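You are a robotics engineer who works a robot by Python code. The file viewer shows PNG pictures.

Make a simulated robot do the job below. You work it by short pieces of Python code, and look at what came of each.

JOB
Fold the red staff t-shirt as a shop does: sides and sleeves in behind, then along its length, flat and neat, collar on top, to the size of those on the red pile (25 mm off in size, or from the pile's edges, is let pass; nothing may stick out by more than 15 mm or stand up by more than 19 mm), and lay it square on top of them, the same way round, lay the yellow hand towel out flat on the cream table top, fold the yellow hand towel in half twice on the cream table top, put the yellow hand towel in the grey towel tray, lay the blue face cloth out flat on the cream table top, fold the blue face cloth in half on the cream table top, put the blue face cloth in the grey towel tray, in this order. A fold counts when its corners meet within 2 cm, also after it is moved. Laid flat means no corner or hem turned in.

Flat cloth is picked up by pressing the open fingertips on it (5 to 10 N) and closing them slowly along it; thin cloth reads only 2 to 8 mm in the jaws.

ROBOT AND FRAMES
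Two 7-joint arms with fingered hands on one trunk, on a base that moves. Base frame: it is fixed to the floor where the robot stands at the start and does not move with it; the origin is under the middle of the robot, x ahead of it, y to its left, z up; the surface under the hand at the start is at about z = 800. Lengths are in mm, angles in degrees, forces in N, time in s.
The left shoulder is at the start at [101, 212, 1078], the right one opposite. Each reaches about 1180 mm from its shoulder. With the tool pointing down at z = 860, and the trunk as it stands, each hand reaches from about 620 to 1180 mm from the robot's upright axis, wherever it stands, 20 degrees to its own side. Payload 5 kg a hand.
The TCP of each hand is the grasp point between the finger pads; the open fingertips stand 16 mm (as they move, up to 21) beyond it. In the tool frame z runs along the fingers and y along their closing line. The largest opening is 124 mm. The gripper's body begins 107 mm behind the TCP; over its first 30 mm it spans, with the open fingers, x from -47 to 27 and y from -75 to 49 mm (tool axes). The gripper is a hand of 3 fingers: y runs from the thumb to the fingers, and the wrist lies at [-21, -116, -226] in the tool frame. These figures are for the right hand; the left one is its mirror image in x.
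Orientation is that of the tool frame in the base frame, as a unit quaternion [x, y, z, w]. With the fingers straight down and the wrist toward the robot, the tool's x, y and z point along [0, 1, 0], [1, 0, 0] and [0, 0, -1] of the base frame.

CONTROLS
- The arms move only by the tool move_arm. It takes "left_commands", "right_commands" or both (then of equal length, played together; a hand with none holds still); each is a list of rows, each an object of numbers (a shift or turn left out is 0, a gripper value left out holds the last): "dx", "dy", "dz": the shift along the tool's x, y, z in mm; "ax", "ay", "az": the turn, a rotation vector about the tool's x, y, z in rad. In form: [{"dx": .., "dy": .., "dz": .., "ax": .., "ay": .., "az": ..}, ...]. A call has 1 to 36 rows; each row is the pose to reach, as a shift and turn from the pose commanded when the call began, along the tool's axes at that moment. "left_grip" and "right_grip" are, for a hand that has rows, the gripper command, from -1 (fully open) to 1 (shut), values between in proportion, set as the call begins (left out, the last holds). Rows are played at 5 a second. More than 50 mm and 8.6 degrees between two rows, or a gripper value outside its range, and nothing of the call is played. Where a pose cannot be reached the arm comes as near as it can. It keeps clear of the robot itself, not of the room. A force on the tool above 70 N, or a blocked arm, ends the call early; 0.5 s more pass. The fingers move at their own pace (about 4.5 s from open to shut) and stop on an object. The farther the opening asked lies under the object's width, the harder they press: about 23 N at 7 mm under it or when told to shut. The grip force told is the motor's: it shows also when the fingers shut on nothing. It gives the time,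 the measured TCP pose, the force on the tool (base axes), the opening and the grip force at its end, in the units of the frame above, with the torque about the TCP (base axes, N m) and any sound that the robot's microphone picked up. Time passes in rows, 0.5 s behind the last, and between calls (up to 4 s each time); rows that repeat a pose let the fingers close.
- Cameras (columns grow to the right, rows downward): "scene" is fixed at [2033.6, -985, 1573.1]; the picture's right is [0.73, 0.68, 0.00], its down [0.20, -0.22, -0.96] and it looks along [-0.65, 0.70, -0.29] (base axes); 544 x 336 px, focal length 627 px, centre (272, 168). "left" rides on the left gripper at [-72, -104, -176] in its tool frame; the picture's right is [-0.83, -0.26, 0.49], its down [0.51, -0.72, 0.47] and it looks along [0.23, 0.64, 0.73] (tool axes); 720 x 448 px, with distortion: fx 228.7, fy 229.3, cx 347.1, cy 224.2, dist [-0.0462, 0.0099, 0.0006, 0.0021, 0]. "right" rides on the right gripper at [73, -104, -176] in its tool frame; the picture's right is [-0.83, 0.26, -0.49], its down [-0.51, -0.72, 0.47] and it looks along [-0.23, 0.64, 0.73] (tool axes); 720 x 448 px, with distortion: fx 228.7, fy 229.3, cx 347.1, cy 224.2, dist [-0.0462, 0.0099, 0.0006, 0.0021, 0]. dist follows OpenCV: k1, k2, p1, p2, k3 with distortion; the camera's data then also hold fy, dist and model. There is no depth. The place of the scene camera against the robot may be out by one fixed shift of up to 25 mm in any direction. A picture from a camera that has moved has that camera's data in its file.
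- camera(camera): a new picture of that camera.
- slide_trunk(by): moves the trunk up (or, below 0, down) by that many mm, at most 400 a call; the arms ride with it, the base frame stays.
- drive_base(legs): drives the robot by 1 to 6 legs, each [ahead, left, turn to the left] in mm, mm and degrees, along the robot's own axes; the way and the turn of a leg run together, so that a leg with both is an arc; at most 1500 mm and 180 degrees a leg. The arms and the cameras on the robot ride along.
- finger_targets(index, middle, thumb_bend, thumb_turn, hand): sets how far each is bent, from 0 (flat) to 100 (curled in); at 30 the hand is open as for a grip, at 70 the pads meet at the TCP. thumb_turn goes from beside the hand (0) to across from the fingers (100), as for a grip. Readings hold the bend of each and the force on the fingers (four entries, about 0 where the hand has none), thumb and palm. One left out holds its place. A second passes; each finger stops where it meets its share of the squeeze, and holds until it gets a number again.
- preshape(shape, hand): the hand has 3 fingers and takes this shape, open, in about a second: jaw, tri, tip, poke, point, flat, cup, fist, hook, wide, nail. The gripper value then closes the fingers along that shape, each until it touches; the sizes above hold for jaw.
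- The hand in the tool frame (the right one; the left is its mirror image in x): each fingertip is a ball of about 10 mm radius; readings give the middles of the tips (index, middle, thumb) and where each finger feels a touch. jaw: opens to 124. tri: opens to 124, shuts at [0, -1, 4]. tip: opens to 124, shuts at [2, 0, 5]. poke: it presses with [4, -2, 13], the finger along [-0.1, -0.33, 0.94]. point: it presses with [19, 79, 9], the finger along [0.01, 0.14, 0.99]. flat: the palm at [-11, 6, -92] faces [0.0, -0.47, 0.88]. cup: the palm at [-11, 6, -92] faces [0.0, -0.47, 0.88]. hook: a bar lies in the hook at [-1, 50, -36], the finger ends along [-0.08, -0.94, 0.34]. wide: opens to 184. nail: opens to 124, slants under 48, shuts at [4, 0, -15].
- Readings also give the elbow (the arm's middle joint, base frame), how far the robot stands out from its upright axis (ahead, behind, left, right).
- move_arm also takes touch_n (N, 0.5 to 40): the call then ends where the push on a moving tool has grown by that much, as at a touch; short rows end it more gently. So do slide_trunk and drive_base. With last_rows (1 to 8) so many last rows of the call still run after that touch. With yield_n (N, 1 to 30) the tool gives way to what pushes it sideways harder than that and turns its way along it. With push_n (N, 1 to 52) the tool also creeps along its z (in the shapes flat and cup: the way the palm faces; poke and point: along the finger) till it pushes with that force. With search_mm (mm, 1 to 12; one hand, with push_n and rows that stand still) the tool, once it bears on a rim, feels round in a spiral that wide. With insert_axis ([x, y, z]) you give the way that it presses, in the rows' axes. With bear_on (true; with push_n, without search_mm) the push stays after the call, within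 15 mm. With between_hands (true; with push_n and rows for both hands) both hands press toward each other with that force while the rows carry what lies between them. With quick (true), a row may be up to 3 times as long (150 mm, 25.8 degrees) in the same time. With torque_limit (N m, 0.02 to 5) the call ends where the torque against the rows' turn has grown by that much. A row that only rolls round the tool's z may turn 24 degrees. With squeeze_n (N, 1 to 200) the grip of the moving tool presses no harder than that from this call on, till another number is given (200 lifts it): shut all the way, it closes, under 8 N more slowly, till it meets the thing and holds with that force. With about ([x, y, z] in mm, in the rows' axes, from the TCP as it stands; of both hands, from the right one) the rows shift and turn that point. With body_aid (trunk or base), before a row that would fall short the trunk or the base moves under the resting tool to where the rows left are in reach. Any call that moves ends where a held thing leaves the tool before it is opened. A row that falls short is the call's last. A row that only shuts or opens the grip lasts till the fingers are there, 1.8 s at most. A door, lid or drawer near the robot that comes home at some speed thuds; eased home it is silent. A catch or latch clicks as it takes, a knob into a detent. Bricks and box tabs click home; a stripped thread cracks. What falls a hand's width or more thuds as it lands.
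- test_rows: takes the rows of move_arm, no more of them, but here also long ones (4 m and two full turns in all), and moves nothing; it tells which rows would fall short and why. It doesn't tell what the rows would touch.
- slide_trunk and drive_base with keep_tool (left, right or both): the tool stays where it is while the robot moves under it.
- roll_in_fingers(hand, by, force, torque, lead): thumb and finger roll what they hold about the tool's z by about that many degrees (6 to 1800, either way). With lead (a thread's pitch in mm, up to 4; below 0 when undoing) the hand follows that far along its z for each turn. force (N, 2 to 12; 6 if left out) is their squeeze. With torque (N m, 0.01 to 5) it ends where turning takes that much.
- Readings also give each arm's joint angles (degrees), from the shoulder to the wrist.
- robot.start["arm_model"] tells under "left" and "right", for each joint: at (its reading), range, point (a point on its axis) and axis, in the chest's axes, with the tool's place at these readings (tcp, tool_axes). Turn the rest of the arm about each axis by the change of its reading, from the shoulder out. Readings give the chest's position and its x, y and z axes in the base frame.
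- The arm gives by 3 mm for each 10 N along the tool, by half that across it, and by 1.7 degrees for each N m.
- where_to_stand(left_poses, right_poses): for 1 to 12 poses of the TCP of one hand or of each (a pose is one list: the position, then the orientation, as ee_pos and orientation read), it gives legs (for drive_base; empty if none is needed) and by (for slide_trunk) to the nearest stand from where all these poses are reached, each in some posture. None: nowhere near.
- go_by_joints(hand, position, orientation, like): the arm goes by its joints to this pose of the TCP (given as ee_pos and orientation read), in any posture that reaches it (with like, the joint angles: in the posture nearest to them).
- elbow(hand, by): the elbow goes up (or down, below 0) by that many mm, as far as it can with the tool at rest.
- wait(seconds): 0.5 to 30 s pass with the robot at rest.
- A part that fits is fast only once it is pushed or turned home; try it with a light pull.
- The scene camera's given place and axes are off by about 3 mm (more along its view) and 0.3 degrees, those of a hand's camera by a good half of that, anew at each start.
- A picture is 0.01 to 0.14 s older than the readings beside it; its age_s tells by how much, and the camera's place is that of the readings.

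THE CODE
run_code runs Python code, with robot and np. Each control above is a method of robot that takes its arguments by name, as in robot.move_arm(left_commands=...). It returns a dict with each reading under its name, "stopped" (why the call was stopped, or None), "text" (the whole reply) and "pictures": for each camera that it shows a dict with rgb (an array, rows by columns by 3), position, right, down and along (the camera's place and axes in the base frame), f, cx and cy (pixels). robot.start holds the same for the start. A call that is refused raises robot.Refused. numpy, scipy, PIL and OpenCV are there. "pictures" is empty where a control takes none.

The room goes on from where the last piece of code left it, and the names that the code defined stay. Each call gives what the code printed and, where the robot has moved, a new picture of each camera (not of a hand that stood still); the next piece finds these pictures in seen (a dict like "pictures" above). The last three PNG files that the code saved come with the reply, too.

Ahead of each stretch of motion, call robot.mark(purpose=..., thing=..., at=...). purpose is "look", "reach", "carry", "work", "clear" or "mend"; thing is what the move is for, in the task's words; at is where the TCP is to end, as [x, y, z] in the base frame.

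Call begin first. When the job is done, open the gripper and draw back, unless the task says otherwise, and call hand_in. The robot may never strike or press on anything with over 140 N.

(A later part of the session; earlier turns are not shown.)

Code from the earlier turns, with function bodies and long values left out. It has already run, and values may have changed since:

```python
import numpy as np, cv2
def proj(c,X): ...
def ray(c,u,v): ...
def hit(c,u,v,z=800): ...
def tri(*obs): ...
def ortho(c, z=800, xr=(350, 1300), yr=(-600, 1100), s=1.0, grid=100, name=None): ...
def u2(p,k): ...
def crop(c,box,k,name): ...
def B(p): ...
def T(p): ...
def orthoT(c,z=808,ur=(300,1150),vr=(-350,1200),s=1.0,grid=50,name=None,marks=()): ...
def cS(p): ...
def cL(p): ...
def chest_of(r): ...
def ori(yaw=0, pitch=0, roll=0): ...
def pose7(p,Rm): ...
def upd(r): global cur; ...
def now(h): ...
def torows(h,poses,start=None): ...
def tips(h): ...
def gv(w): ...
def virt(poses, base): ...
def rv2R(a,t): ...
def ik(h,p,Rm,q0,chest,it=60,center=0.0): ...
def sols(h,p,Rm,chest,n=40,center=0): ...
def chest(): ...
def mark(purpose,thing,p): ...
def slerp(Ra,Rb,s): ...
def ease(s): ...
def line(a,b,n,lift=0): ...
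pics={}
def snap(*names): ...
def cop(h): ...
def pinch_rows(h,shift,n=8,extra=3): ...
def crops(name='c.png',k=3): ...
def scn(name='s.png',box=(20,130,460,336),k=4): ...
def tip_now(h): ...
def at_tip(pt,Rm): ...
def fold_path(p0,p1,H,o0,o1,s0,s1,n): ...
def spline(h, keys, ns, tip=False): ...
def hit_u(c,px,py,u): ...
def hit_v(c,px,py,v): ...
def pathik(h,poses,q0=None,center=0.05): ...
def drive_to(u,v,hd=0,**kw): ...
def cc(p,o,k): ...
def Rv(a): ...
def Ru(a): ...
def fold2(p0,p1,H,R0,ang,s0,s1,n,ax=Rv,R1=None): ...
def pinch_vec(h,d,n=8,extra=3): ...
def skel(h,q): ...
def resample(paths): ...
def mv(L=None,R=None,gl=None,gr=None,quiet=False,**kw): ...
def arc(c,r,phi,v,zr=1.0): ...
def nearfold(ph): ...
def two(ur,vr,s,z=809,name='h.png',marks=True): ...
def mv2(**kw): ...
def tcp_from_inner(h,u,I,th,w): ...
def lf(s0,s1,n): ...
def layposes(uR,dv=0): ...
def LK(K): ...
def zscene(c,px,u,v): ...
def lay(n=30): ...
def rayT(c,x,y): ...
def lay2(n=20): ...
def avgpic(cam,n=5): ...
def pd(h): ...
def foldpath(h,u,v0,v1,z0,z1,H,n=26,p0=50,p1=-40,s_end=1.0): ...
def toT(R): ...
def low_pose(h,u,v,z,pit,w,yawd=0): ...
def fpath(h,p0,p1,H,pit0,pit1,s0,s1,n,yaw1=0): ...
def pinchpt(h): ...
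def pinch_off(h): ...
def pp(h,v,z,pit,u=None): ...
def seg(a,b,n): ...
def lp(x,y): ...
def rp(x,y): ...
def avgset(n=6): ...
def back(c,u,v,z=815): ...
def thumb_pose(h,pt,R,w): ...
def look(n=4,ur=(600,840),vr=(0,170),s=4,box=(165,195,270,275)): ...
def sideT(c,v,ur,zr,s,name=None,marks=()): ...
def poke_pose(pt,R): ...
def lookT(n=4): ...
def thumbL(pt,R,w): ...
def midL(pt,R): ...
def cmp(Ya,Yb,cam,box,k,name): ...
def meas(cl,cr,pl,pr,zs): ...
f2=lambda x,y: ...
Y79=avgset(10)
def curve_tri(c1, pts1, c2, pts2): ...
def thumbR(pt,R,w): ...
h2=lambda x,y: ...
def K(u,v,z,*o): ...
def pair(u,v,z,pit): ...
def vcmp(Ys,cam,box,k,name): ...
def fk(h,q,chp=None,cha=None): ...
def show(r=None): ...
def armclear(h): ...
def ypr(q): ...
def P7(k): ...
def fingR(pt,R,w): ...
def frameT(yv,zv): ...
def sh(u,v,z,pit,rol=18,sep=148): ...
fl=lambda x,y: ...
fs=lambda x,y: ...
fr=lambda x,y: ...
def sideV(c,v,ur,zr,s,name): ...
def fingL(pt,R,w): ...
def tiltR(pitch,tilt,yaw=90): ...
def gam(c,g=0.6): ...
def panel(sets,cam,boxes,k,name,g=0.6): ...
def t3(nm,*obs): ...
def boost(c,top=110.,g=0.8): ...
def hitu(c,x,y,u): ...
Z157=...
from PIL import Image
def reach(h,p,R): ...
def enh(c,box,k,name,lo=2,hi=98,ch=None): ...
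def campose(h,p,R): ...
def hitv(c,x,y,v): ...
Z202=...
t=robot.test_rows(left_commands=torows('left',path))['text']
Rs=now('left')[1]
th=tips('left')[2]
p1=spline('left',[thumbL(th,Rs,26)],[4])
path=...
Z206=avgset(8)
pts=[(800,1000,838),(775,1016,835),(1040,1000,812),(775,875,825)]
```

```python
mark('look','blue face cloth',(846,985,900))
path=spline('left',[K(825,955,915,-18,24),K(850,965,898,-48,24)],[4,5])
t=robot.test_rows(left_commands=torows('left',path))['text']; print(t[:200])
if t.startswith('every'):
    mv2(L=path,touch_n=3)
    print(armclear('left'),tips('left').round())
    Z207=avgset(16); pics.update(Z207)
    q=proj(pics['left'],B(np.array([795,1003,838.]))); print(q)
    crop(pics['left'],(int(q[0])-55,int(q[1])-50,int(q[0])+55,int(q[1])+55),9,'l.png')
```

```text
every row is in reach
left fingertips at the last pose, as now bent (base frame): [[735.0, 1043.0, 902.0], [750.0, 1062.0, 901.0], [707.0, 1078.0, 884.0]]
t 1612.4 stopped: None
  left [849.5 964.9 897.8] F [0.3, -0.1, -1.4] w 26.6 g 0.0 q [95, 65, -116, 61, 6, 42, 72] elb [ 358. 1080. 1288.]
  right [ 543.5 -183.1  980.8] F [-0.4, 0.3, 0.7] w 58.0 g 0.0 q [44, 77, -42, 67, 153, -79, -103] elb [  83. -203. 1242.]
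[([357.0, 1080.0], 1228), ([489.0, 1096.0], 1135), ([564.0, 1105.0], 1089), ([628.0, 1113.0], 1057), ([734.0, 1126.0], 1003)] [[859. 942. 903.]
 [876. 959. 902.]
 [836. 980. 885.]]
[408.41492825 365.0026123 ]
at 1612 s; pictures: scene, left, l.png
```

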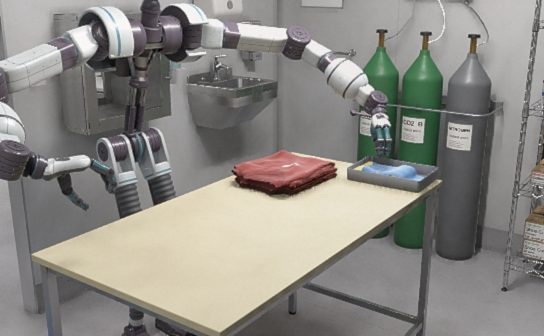

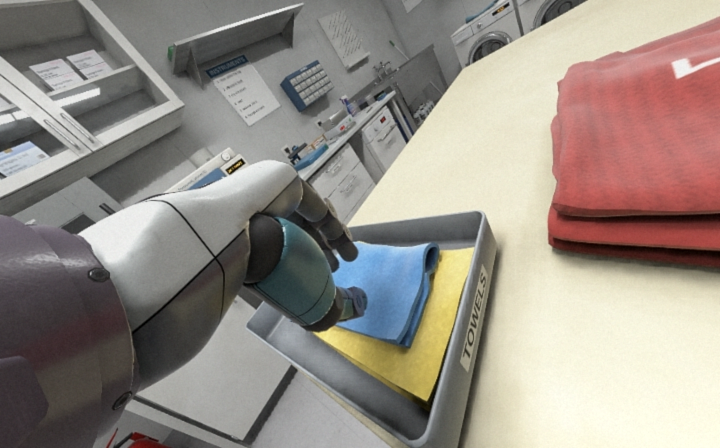

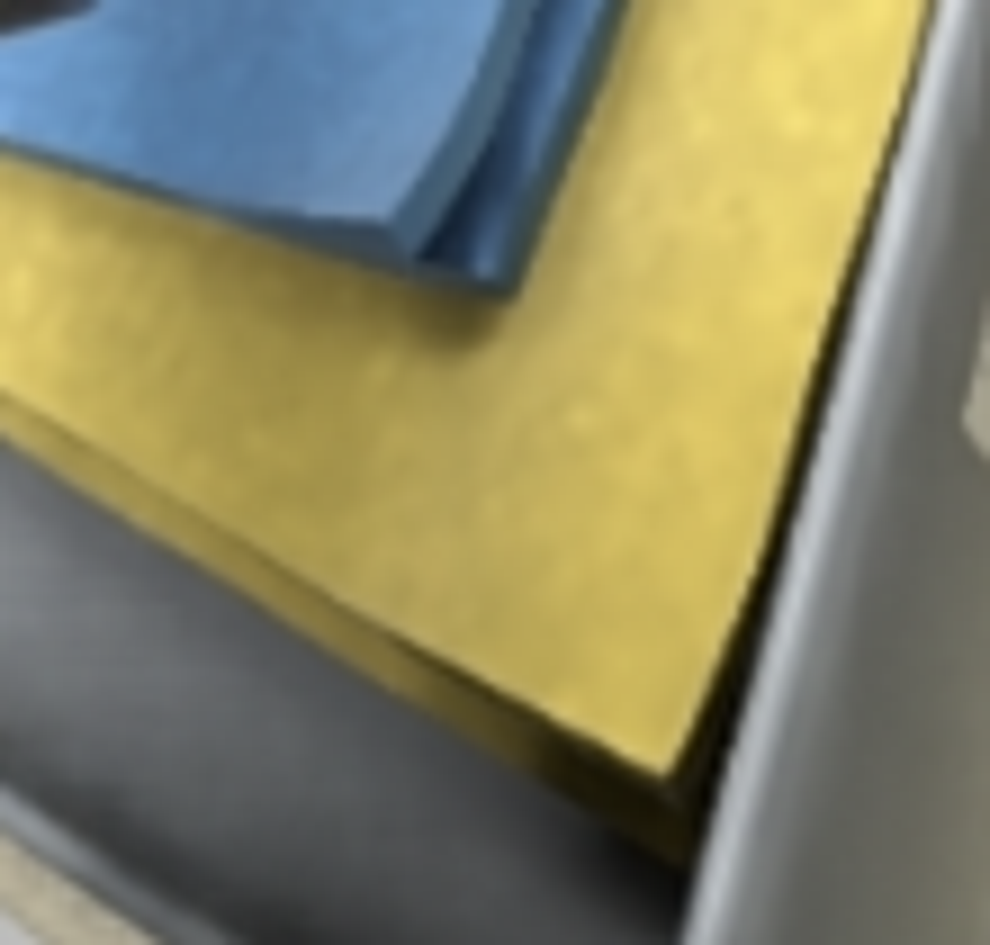

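```python
box207=(int(q[0])-55,int(q[1])-50)
path=spline('left',[K(846,985,900,-86,2)],[7])
t=robot.test_rows(left_commands=torows('left',path))['text']; print(t[:200])
if t.startswith('every'):
    mv2(L=path,touch_n=3)
    print(armclear('left'),tips('left').round())
    Z208=avgset(24); pics.update(Z208)
    crop(pics['left'],(385,255,485,325),11,'l.png')
    a=Z157['left']['rgb'][278:323,422:482]; b=Z208['left']['rgb'][278:323,422:482]
    im=np.concatenate([a,b],1).astype(float)/255
    Image.fromarray((im**0.6*255).astype('uint8')).resize((120*10,45*10),Image.BICUBIC).save('c.png')
```

```text
every row is in reach
left fingertips at the last pose, as now bent (base frame): [[713.0, 1060.0, 895.0], [736.0, 1065.0, 895.0], [712.0, 1107.0, 894.0]]
t 1614.5 stopped: None
  left [846.7 985.5 899.8] F [0.5, -0.5, -1.1] w 26.6 g 0.0 q [98, 47, -124, 31, -18, 78, 67] elb [ 467.  975. 1278.]
  right [ 543.4 -182.8  980.9] F [-0.4, 0.0, 0.7] w 58.0 g 0.0 q [44, 77, -42, 67, 153, -78, -103] elb [  83. -203. 1242.]
[([467.0, 976.0], 1218), ([604.0, 1023.0], 1151), ([682.0, 1050.0], 1120), ([748.0, 1073.0], 1100), ([858.0, 1111.0], 1066)] [[ 840.  961.  896.]
 [ 864.  964.  896.]
 [ 845. 1009.  895.]]
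at 1614 s; pictures: scene, left, l.png, c.png
```

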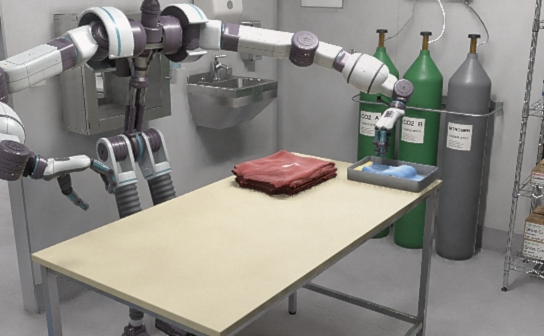

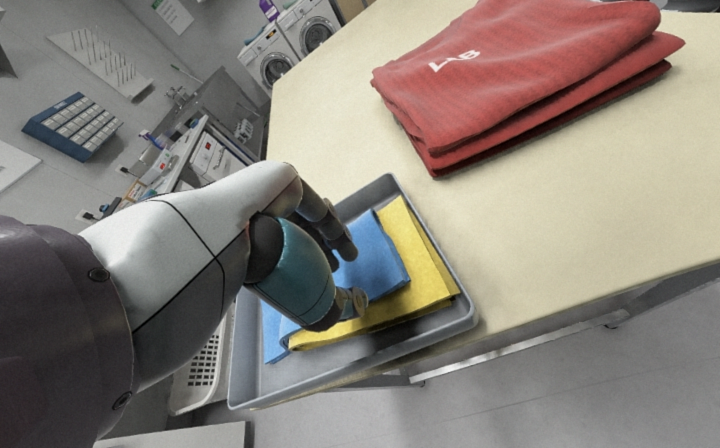

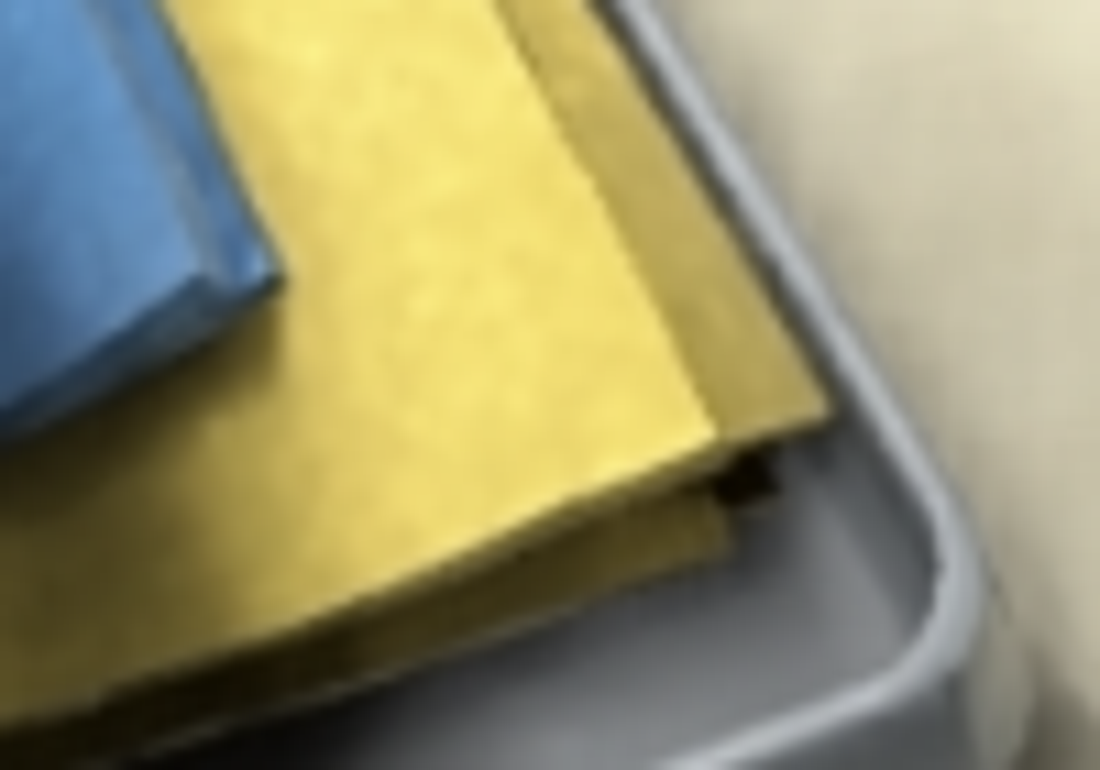

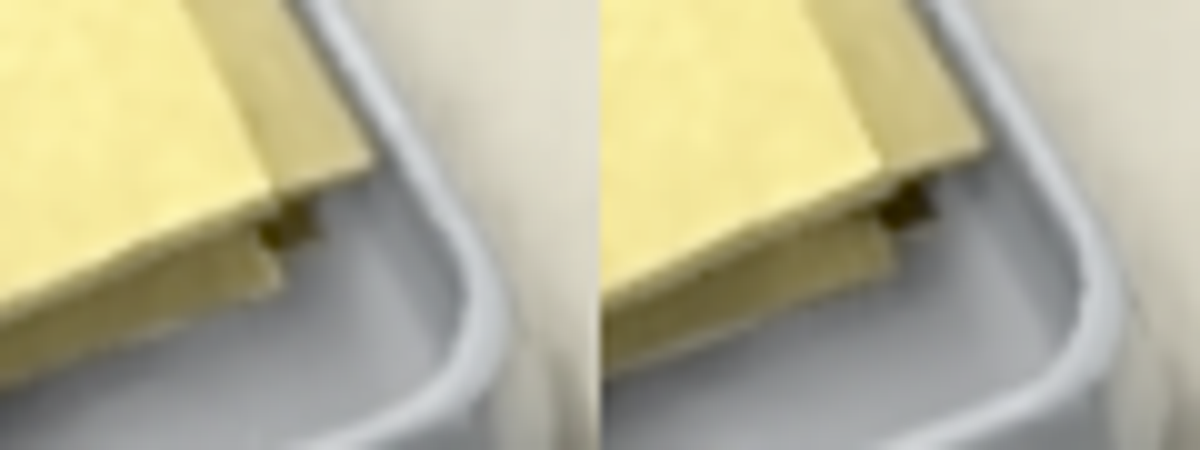

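```python
bx,by=box207
a,ra=tri((Z207['left'],bx+390/9,by+222/9),(Z208['left'],403.2,280)); b,rb=tri((Z207['left'],bx+503/9,by+280/9),(Z208['left'],409.7,279.7))
print(T(a).round(1),T(b).round(1),np.round(ra,1),np.round(rb,1),np.linalg.norm(a-b).round(1))
c,rc=tri((Z207['left'],bx+665/9,by+778/9),(Z208['left'],450.1,294.5)); print('towel top',T(c).round(1),np.round(rc,1))
for z in(808,810,812,815): 
    d=hit(Z208['left'],451.4,304.7,z); print(z,T(d).round(1),np.linalg.norm(c-d).round(1))
im=Z208['left']['rgb'][300:380,240:320].astype(float)/255
Image.fromarray((im**0.8*255).astype('uint8')).resize((960,960),Image.BICUBIC).save('a.png')
```

```text
[809.7 989.9 844.9] [805.3 987.  831.8] [0.2 0.2] [0.5 0.5] 14.2
towel top [ 773.6 1018.4  836.5] [0.7 0.7]
808 [ 778.2 1019.   808. ] 28.8
810 [ 778.1 1019.6  810. ] 26.9
812 [ 778.  1020.1  812. ] 24.9
815 [ 777.9 1020.9  815. ] 22.0
at 1614 s; pictures: a.png
```

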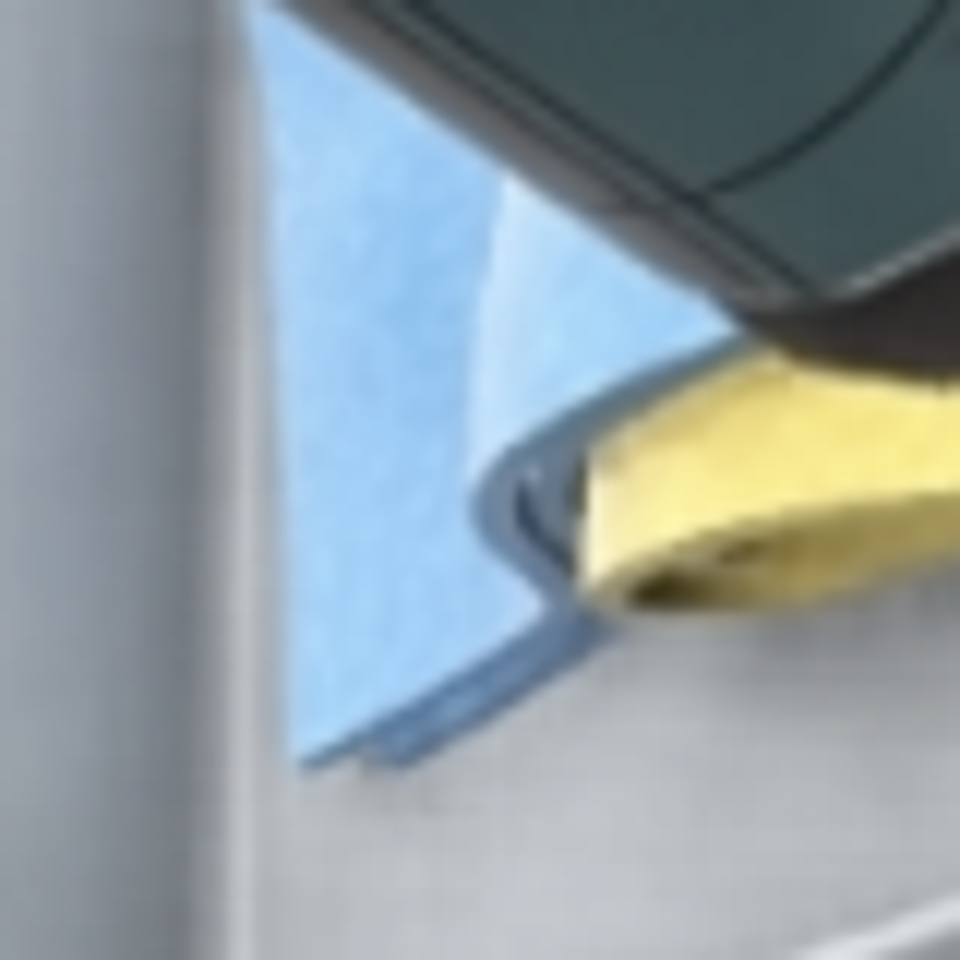

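```python
lo=hit(Z208['left'],240+385/12,300+757/12,811); print(T(lo).round(1))
for z in(814,817,820,824):
    a=hit(Z208['left'],240+297/12,300+765/12,z); print(z,T(a).round(1),np.linalg.norm(a-lo).round(1))
import linecache
ks=[k for k in linecache.cache if any('Z157' in l for l in linecache.cache[k][2])] if True else []
print(ks)
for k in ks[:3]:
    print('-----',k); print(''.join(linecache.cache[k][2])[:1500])
```

```text
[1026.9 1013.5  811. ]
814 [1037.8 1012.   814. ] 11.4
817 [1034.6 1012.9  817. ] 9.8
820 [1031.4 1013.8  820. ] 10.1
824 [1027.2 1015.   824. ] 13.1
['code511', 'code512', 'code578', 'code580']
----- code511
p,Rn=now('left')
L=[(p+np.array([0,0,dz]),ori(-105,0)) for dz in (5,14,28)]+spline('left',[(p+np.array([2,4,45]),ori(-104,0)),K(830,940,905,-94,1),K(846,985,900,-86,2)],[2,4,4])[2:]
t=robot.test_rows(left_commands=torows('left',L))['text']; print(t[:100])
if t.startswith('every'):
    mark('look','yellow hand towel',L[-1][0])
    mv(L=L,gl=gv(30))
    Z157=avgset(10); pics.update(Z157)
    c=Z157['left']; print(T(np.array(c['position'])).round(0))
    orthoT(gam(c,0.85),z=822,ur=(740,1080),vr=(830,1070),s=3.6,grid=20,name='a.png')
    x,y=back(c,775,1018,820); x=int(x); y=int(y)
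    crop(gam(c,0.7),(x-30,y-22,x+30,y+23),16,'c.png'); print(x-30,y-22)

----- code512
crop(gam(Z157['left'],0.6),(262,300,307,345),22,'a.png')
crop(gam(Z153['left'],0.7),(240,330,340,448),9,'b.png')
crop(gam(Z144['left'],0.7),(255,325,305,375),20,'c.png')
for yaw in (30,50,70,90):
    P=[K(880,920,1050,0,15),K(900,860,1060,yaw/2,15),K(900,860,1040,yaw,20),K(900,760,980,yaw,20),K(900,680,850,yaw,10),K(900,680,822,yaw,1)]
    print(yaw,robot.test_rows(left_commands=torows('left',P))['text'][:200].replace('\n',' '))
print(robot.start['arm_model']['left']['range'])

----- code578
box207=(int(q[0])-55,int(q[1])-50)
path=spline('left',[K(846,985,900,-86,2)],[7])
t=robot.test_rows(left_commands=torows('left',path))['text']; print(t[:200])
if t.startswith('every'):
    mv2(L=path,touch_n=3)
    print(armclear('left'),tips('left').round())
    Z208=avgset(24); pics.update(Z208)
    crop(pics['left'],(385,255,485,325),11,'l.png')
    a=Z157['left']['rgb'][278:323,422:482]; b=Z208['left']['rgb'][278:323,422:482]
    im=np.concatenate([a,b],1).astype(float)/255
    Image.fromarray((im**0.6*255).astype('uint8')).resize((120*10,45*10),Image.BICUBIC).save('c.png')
at 1614 s; pictures: none, as the robot has not moved
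```

```python
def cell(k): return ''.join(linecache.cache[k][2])
ks=sorted([k for k in linecache.cache if k.startswith('code') and k[4:].isdigit()],key=lambda s:int(s[4:]))
sel=[k for k in ks if ('yellow' in cell(k) or 'norm' in cell(k)) and 330<int(k[4:])<516]
print(sel)
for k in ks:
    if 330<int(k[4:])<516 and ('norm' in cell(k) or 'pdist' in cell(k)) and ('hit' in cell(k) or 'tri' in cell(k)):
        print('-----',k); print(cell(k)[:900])
```

```text
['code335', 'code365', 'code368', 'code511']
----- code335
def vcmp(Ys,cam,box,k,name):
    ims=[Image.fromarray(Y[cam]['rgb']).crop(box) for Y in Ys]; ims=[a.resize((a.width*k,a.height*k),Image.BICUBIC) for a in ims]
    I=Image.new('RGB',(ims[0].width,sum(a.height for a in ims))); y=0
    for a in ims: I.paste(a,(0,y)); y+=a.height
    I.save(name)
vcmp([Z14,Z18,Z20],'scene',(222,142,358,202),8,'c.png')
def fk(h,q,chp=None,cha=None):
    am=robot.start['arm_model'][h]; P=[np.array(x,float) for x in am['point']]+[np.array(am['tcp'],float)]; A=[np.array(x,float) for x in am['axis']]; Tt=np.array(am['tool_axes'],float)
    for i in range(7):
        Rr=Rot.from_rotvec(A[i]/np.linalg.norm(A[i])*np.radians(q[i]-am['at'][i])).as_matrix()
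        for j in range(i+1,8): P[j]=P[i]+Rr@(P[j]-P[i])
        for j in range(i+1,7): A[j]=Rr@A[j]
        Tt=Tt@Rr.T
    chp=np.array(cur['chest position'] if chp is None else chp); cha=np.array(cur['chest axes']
at 1614 s; pictures: none, as the robot has not moved
```

```python
print(len(ks),ks[-3:])
import re
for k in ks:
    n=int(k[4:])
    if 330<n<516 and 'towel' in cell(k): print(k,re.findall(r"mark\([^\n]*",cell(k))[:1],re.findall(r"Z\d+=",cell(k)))
```

```text
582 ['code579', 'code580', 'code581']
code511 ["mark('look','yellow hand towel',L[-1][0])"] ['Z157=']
at 1614 s; pictures: none, as the robot has not moved
```

```python
g2=lambda x,y:(420+x/20,268+y/20)
pl=dict(top=g2(508,452),sec=g2(778,296),third=g2(515,600),bot=g2(600,495))
try: meas(Y79['left'],None,pl,{},dict(top=830,sec=821,third=815.5,bot=810.5))
except Exception as e: print(e)
def g3(x,y): return (385+x/11,255+y/11)
im=Z208['left']['rgb'][276:316,430:475].astype(float)/255
Image.fromarray((im**0.5*255).astype('uint8')).resize((45*24,40*24),Image.BICUBIC).save('a.png')
im=Z207['left']['rgb'][375:425,405:450].astype(float)/255
Image.fromarray((im**0.5*255).astype('uint8')).resize((45*20,50*20),Image.BICUBIC).save('b.png')
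ims=[Y79,Z157,Z202,Z208]
I=Image.new('RGB',(50*16,24*16*len(ims)))
for i,Y in enumerate(ims): I.paste(Image.fromarray(Y['scene']['rgb']).crop((345,152,395,176)).resize((800,384),Image.BICUBIC),(0,384*i))
I.save('c.png')
```

```text
top [ 777.1 1017.4  830. ]
sec [ 763.6 1012.5  821. ]
third [ 780.4 1019.   815.5]
bot [ 775.  1014.5  810.5]
top sec 2D 14.4 3D 17.0 | top third 2D 3.6 3D 15.0 | top bot 2D 3.6 3D 19.8 | sec third 2D 18.0 3D 18.8 | sec bot 2D 11.5 3D 15.6 | third bot 2D 7.1 3D 8.7 |
at 1614 s; pictures: a.png, b.png, c.png
```

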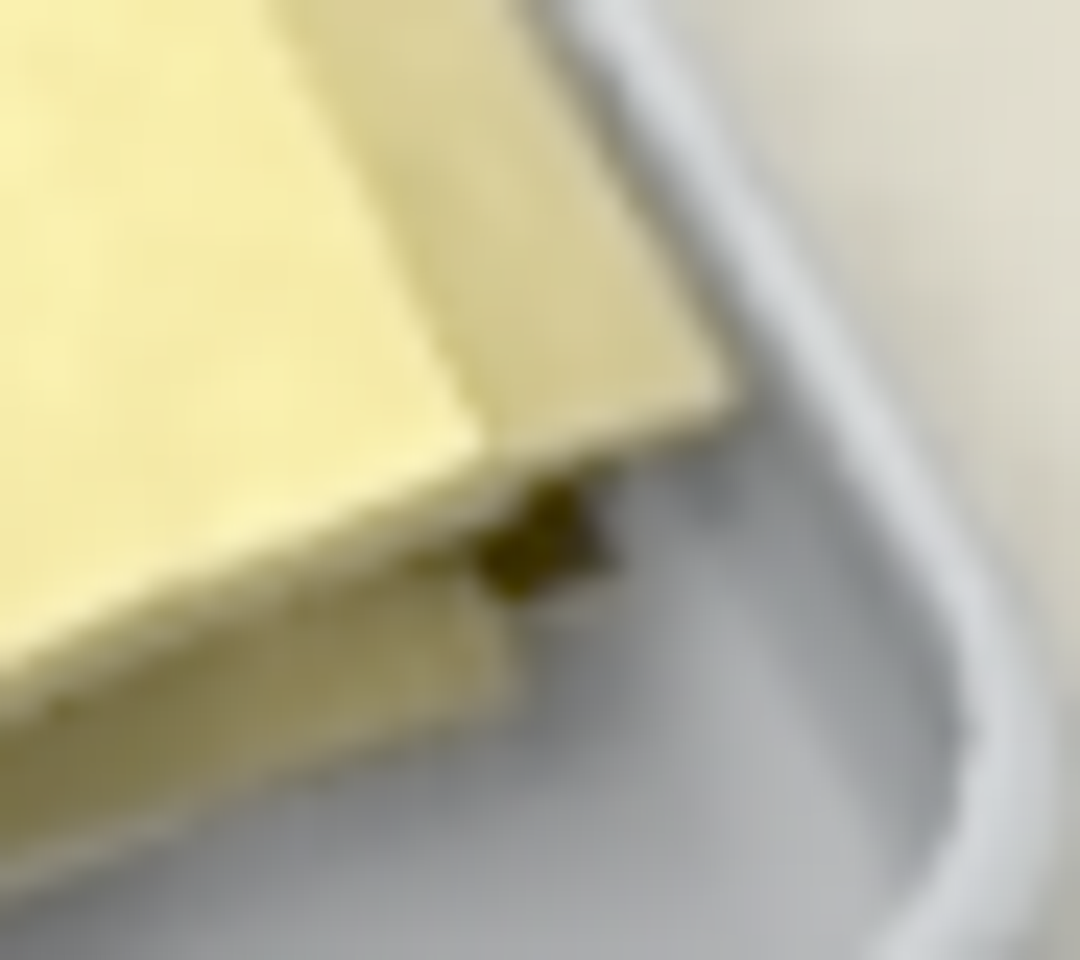

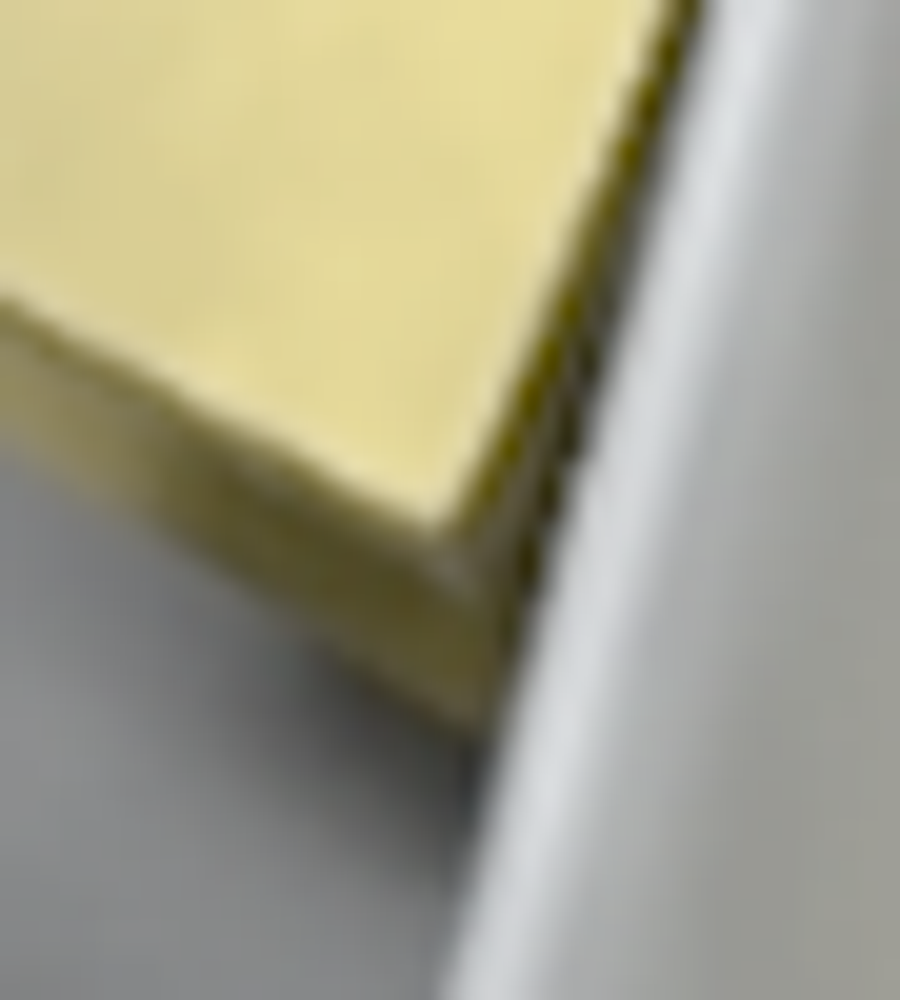

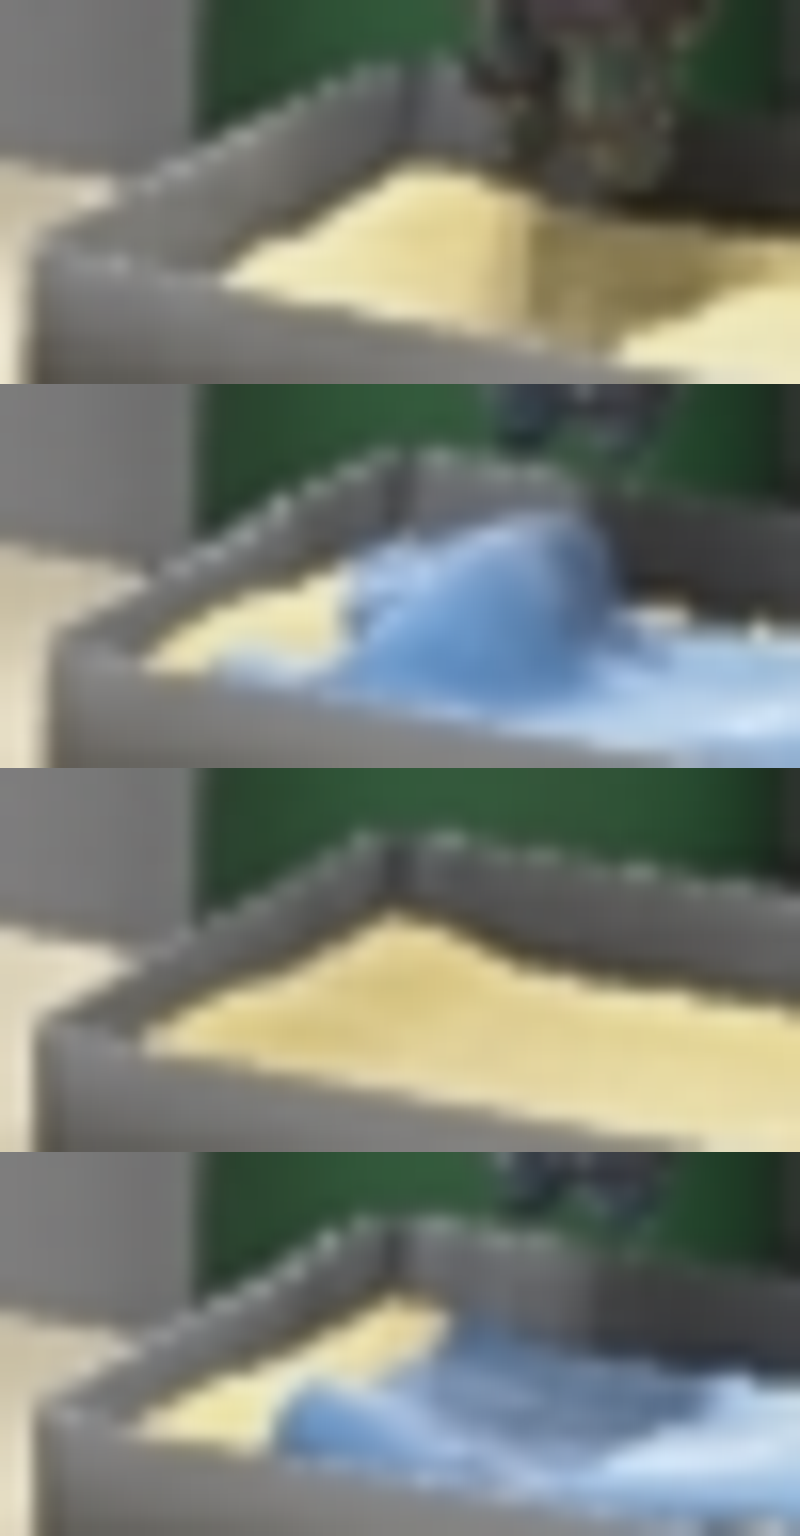

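```python
orthoT(gam(Z208['left'],0.8),z=852,ur=(740,860),vr=(860,1070),s=5,name='o.png',grid=10,marks=[(779,1011)])
w=112; Rp=ori(-84,19)
for z in(880,850,826):
    p,_=thumbL((779,1011,z),Rp,w); print(p.round(),reach('left',p,Rp)[0])
print((p+toT(Rp)@np.array([-9,w/2+9,4])).round(),(p+toT(Rp)@np.array([16,w/2+10,5])).round())
```

```text
[787. 949. 906.] True
[787. 949. 876.] True
[787. 949. 852.] True
[785. 886. 870.] [810. 887. 869.]
at 1614 s; pictures: scene, o.png
```

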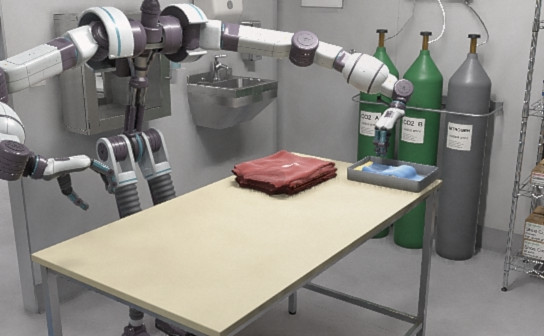

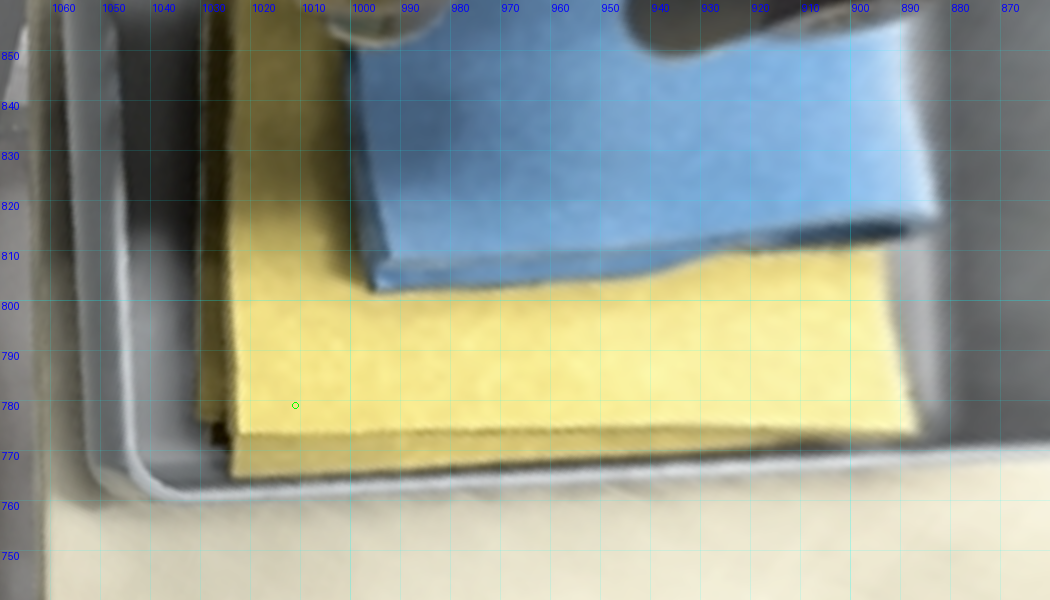

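```python
path=spline('left',[thumbL((800,1012,885),ori(-85,12),80),thumbL((780,1011,868),Rp,w)],[6,6])
t=robot.test_rows(left_commands=torows('left',path))['text']; print(t[:200])
if t.startswith('every'):
    mark('mend','yellow hand towel',thumbL((780,1011,830),Rp,w)[0])
    mv2(L=path+[path[-1]]*4,gl=gv(w),touch_n=3)
    print(armclear('left'),tips('left').round(1))
    Z209=avgset(16); pics.update(Z209)
    q=proj(pics['left'],B(np.array([776,1016,828.]))); print(q,T(pics['left']['position']).round())
    crop(gam(pics['left'],0.7),(int(q[0])-60,int(q[1])-70,int(q[0])+50,int(q[1])+35),9,'l.png')
    crop(pics['scene'],(335,115,425,190),11,'s.png')
```

```text
every row is in reach
left fingertips at the last pose, as now bent (base frame): [[660.0, 1016.0, 896.0], [683.0, 1023.0, 896.0], [658.0, 1062.0, 882.0]]
t 1618.6 stopped: None
  left [788.1 950.1 893.8] F [-0.2, 0.1, -1.5] w 112.9 g 0.1 q [95, 57, -117, 46, -10, 77, 63] elb [ 409. 1037. 1273.]
  right [ 543.5 -183.   980.7] F [-0.5, 0.1, 0.8] w 58.0 g 0.0 q [44, 77, -42, 67, 153, -78, -103] elb [  83. -203. 1242.]
[([409.0, 1037.0], 1213), ([543.0, 1071.0], 1130), ([619.0, 1090.0], 1089), ([684.0, 1107.0], 1062), ([791.0, 1134.0], 1015)] [[ 786.7  886.9  910.3]
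 [ 810.3  888.5  909.6]
 [ 781.6 1013.   868.5]]
[402.755318   370.65914491] [ 700. 1098. 1027.]
at 1619 s; pictures: scene, left, l.png, s.png
```

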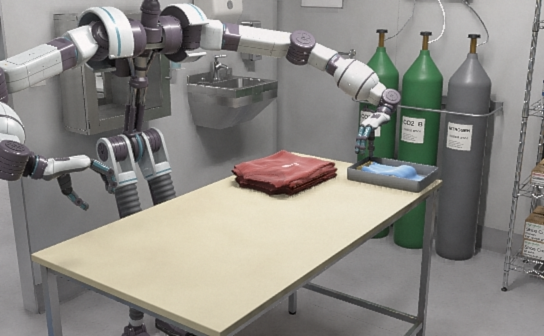

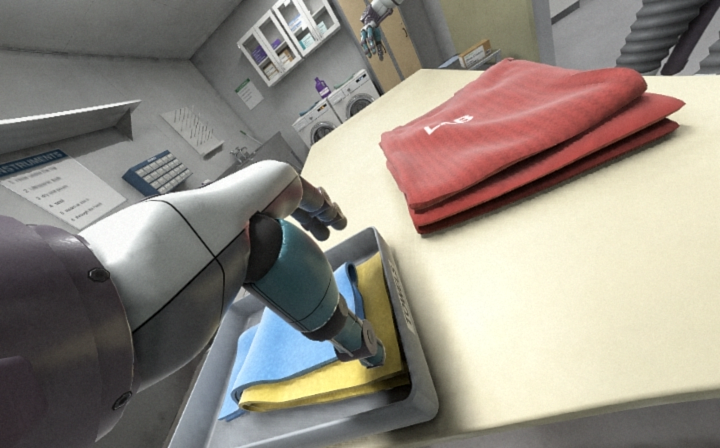

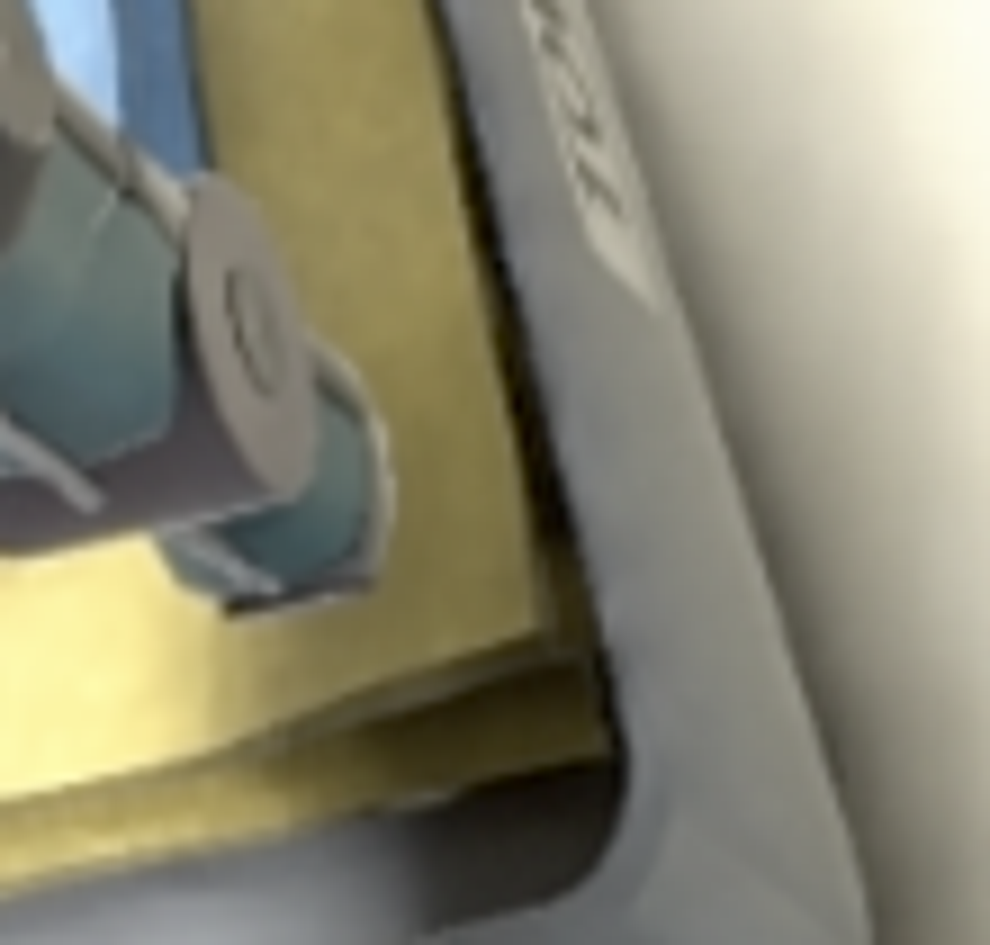

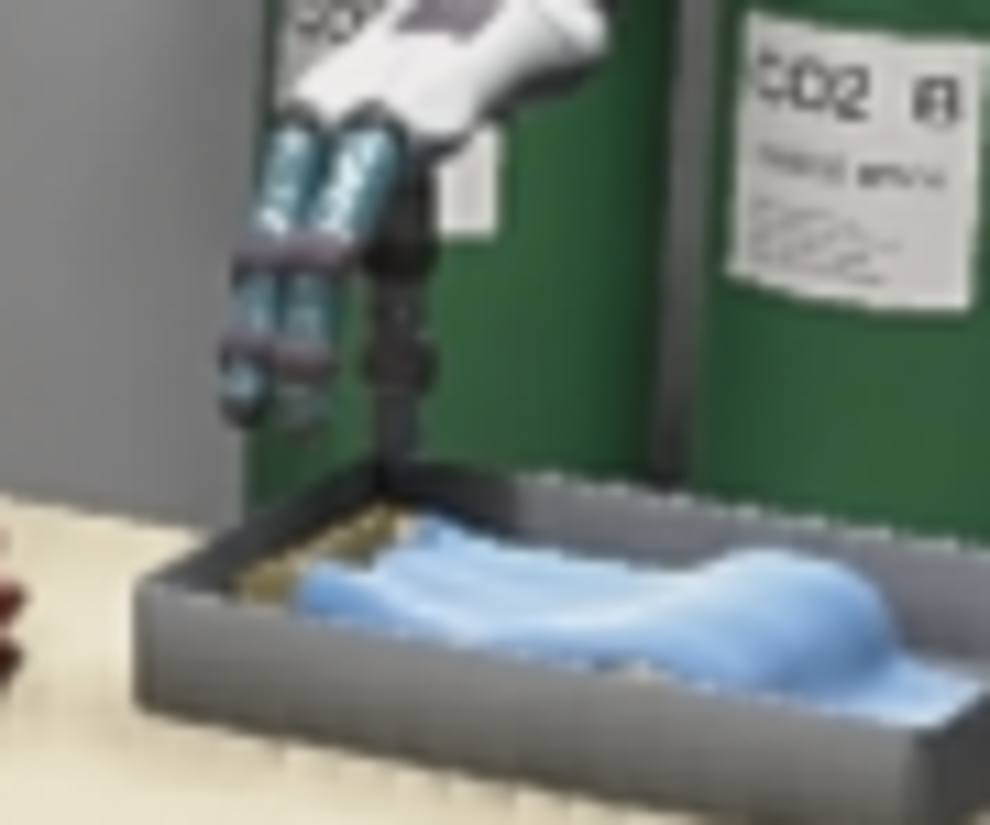

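```python
t3('top',(Z209['left'],401.1,369.8),(Z208['left'],450.1,294.5))
t3('third',(Z209['left'],409.4,383.2),(Z208['left'],451.4,304.7))
p0,R0=now('left')
r=mv(L=seg((p0,R0),p0+np.array([-0.8,-1.5,-18]),3)+seg((p0+np.array([-0.8,-1.5,-18]),R0),p0+np.array([-0.8,-1.5,-44]),8),touch_n=2.5)
print(tips('left').round(1))
Z210=avgset(8); pics.update(Z210)
q=proj(pics['left'],B(np.array([776,1016,824.]))); print(q)
crop(gam(pics['left'],0.6),(int(q[0])-60,int(q[1])-60,int(q[0])+50,int(q[1])+45),9,'l.png')
crop(pics['scene'],(335,115,425,190),11,'s.png')
```

```text
top [ 774. 1018.  836.] [0.4 0.4]
third [ 778. 1020.  812.] [0.1 0.1]
t 1621.5 stopped: stopped in row 11 (left hand): the force on the tool changed by as much as was asked; the commanded pose now lies on the row's line, as far along as the tool got
  left [787.  947.8 854.5] F [0.4, -0.5, 0.9] w 114.2 g 0.1 q [90, 54, -115, 41, -8, 77, 61] elb [ 418. 1022. 1246.]
  right [ 543.3 -182.9  980.4] F [-0.4, 0.1, 0.8] w 58.0 g 0.0 q [44, 77, -42, 67, 153, -78, -103] elb [  83. -203. 1241.]
!! stopped in row 11 (left hand): the force on the tool changed by as much as was asked; the commanded pose now lies on the row's line, as far along as the tool got []
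[[ 785.5  884.6  870.6]
 [ 809.1  886.   869.9]
 [ 781.6 1008.6  829.3]]
[382.1901912  356.92536993]
at 1622 s; pictures: scene, left, l.png, s.png
```

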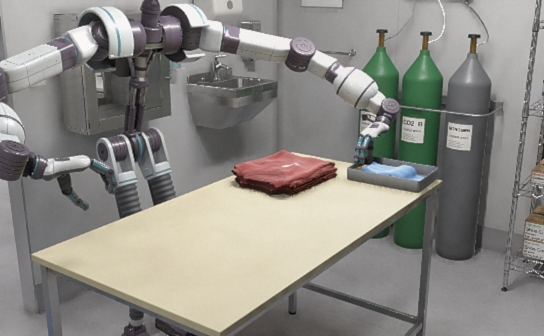

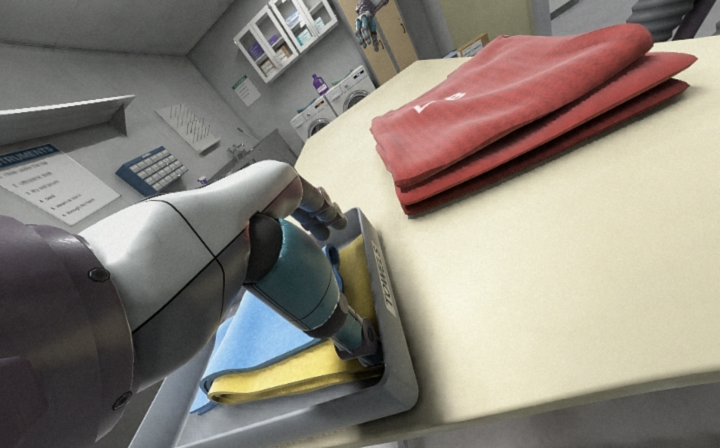

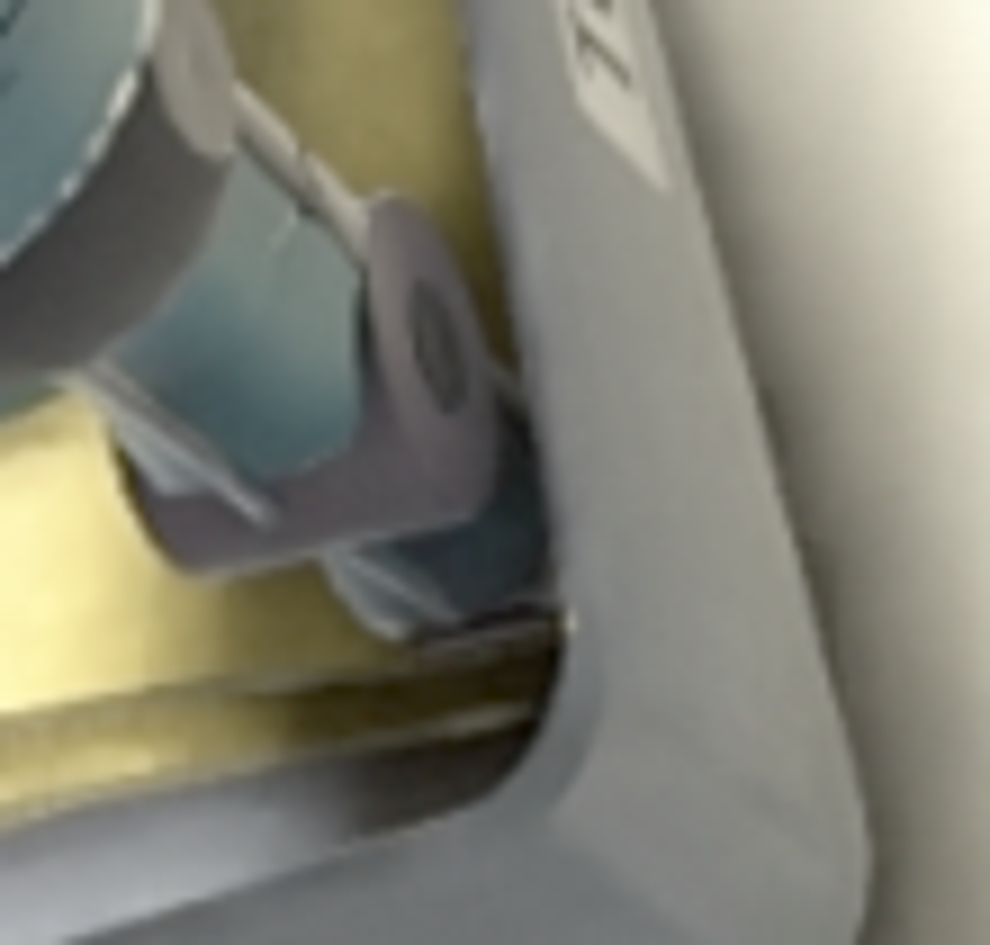

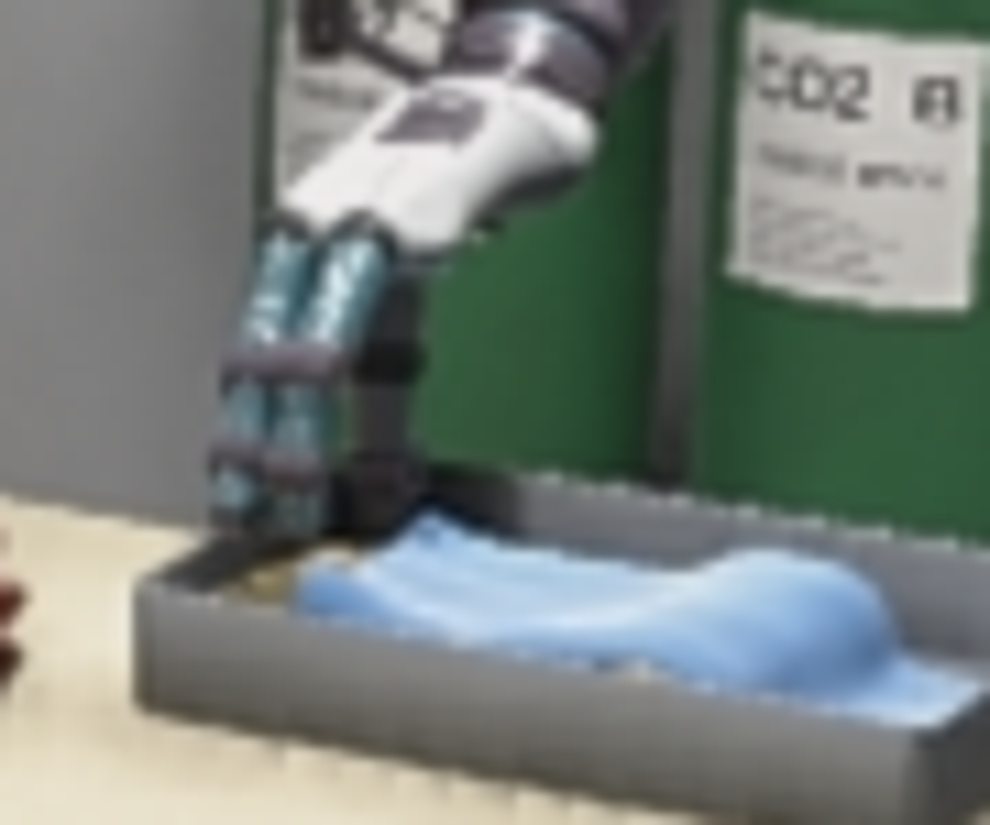

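```python
p1,_=now('left')
mv2(L=[(p1+[0,0,-1.5],R0)]*20)
mark('clear','yellow hand towel',p0)
mv2(L=seg(now('left'),p0+np.array([-0.8,-1.5,-15]),5)+seg((p0+np.array([-0.8,-1.5,-15]),R0),p0,2))
Z211=avgset(20); pics.update(Z211)
a=Z209['left']['rgb'][340:400,360:420]; b=Z211['left']['rgb'][340:400,360:420]
im=np.concatenate([a,b],1).astype(float)/255
Image.fromarray((im**0.6*255).astype('uint8')).resize((120*11,60*11),Image.BICUBIC).save('c.png')
print(T(Z209['left']['position']).round(1),T(Z211['left']['position']).round(1))
```

```text
t 1625.7 stopped: None
  left [787.1 948.1 853.9] F [0.5, -0.4, 1.7] w 113.6 g 0.1 q [90, 54, -115, 41, -8, 78, 61] elb [ 418. 1021. 1244.]
  right [ 543.2 -183.1  980.6] F [-0.5, 0.3, 0.8] w 58.0 g 0.1 q [44, 77, -42, 67, 153, -78, -103] elb [  83. -203. 1242.]
t 1627.6 stopped: None
  left [787.5 950.2 892.7] F [-0.1, 0.1, -1.3] w 111.7 g 0.0 q [93, 57, -115, 45, -10, 78, 64] elb [ 409. 1036. 1268.]
  right [ 543.4 -182.9  980.7] F [-0.6, 0.2, 0.7] w 58.0 g 0.0 q [44, 77, -42, 67, 153, -78, -103] elb [  83. -203. 1242.]
[ 700.2 1098.  1027. ] [ 700.  1099.4 1024.9]
at 1628 s; pictures: scene, left, c.png
```

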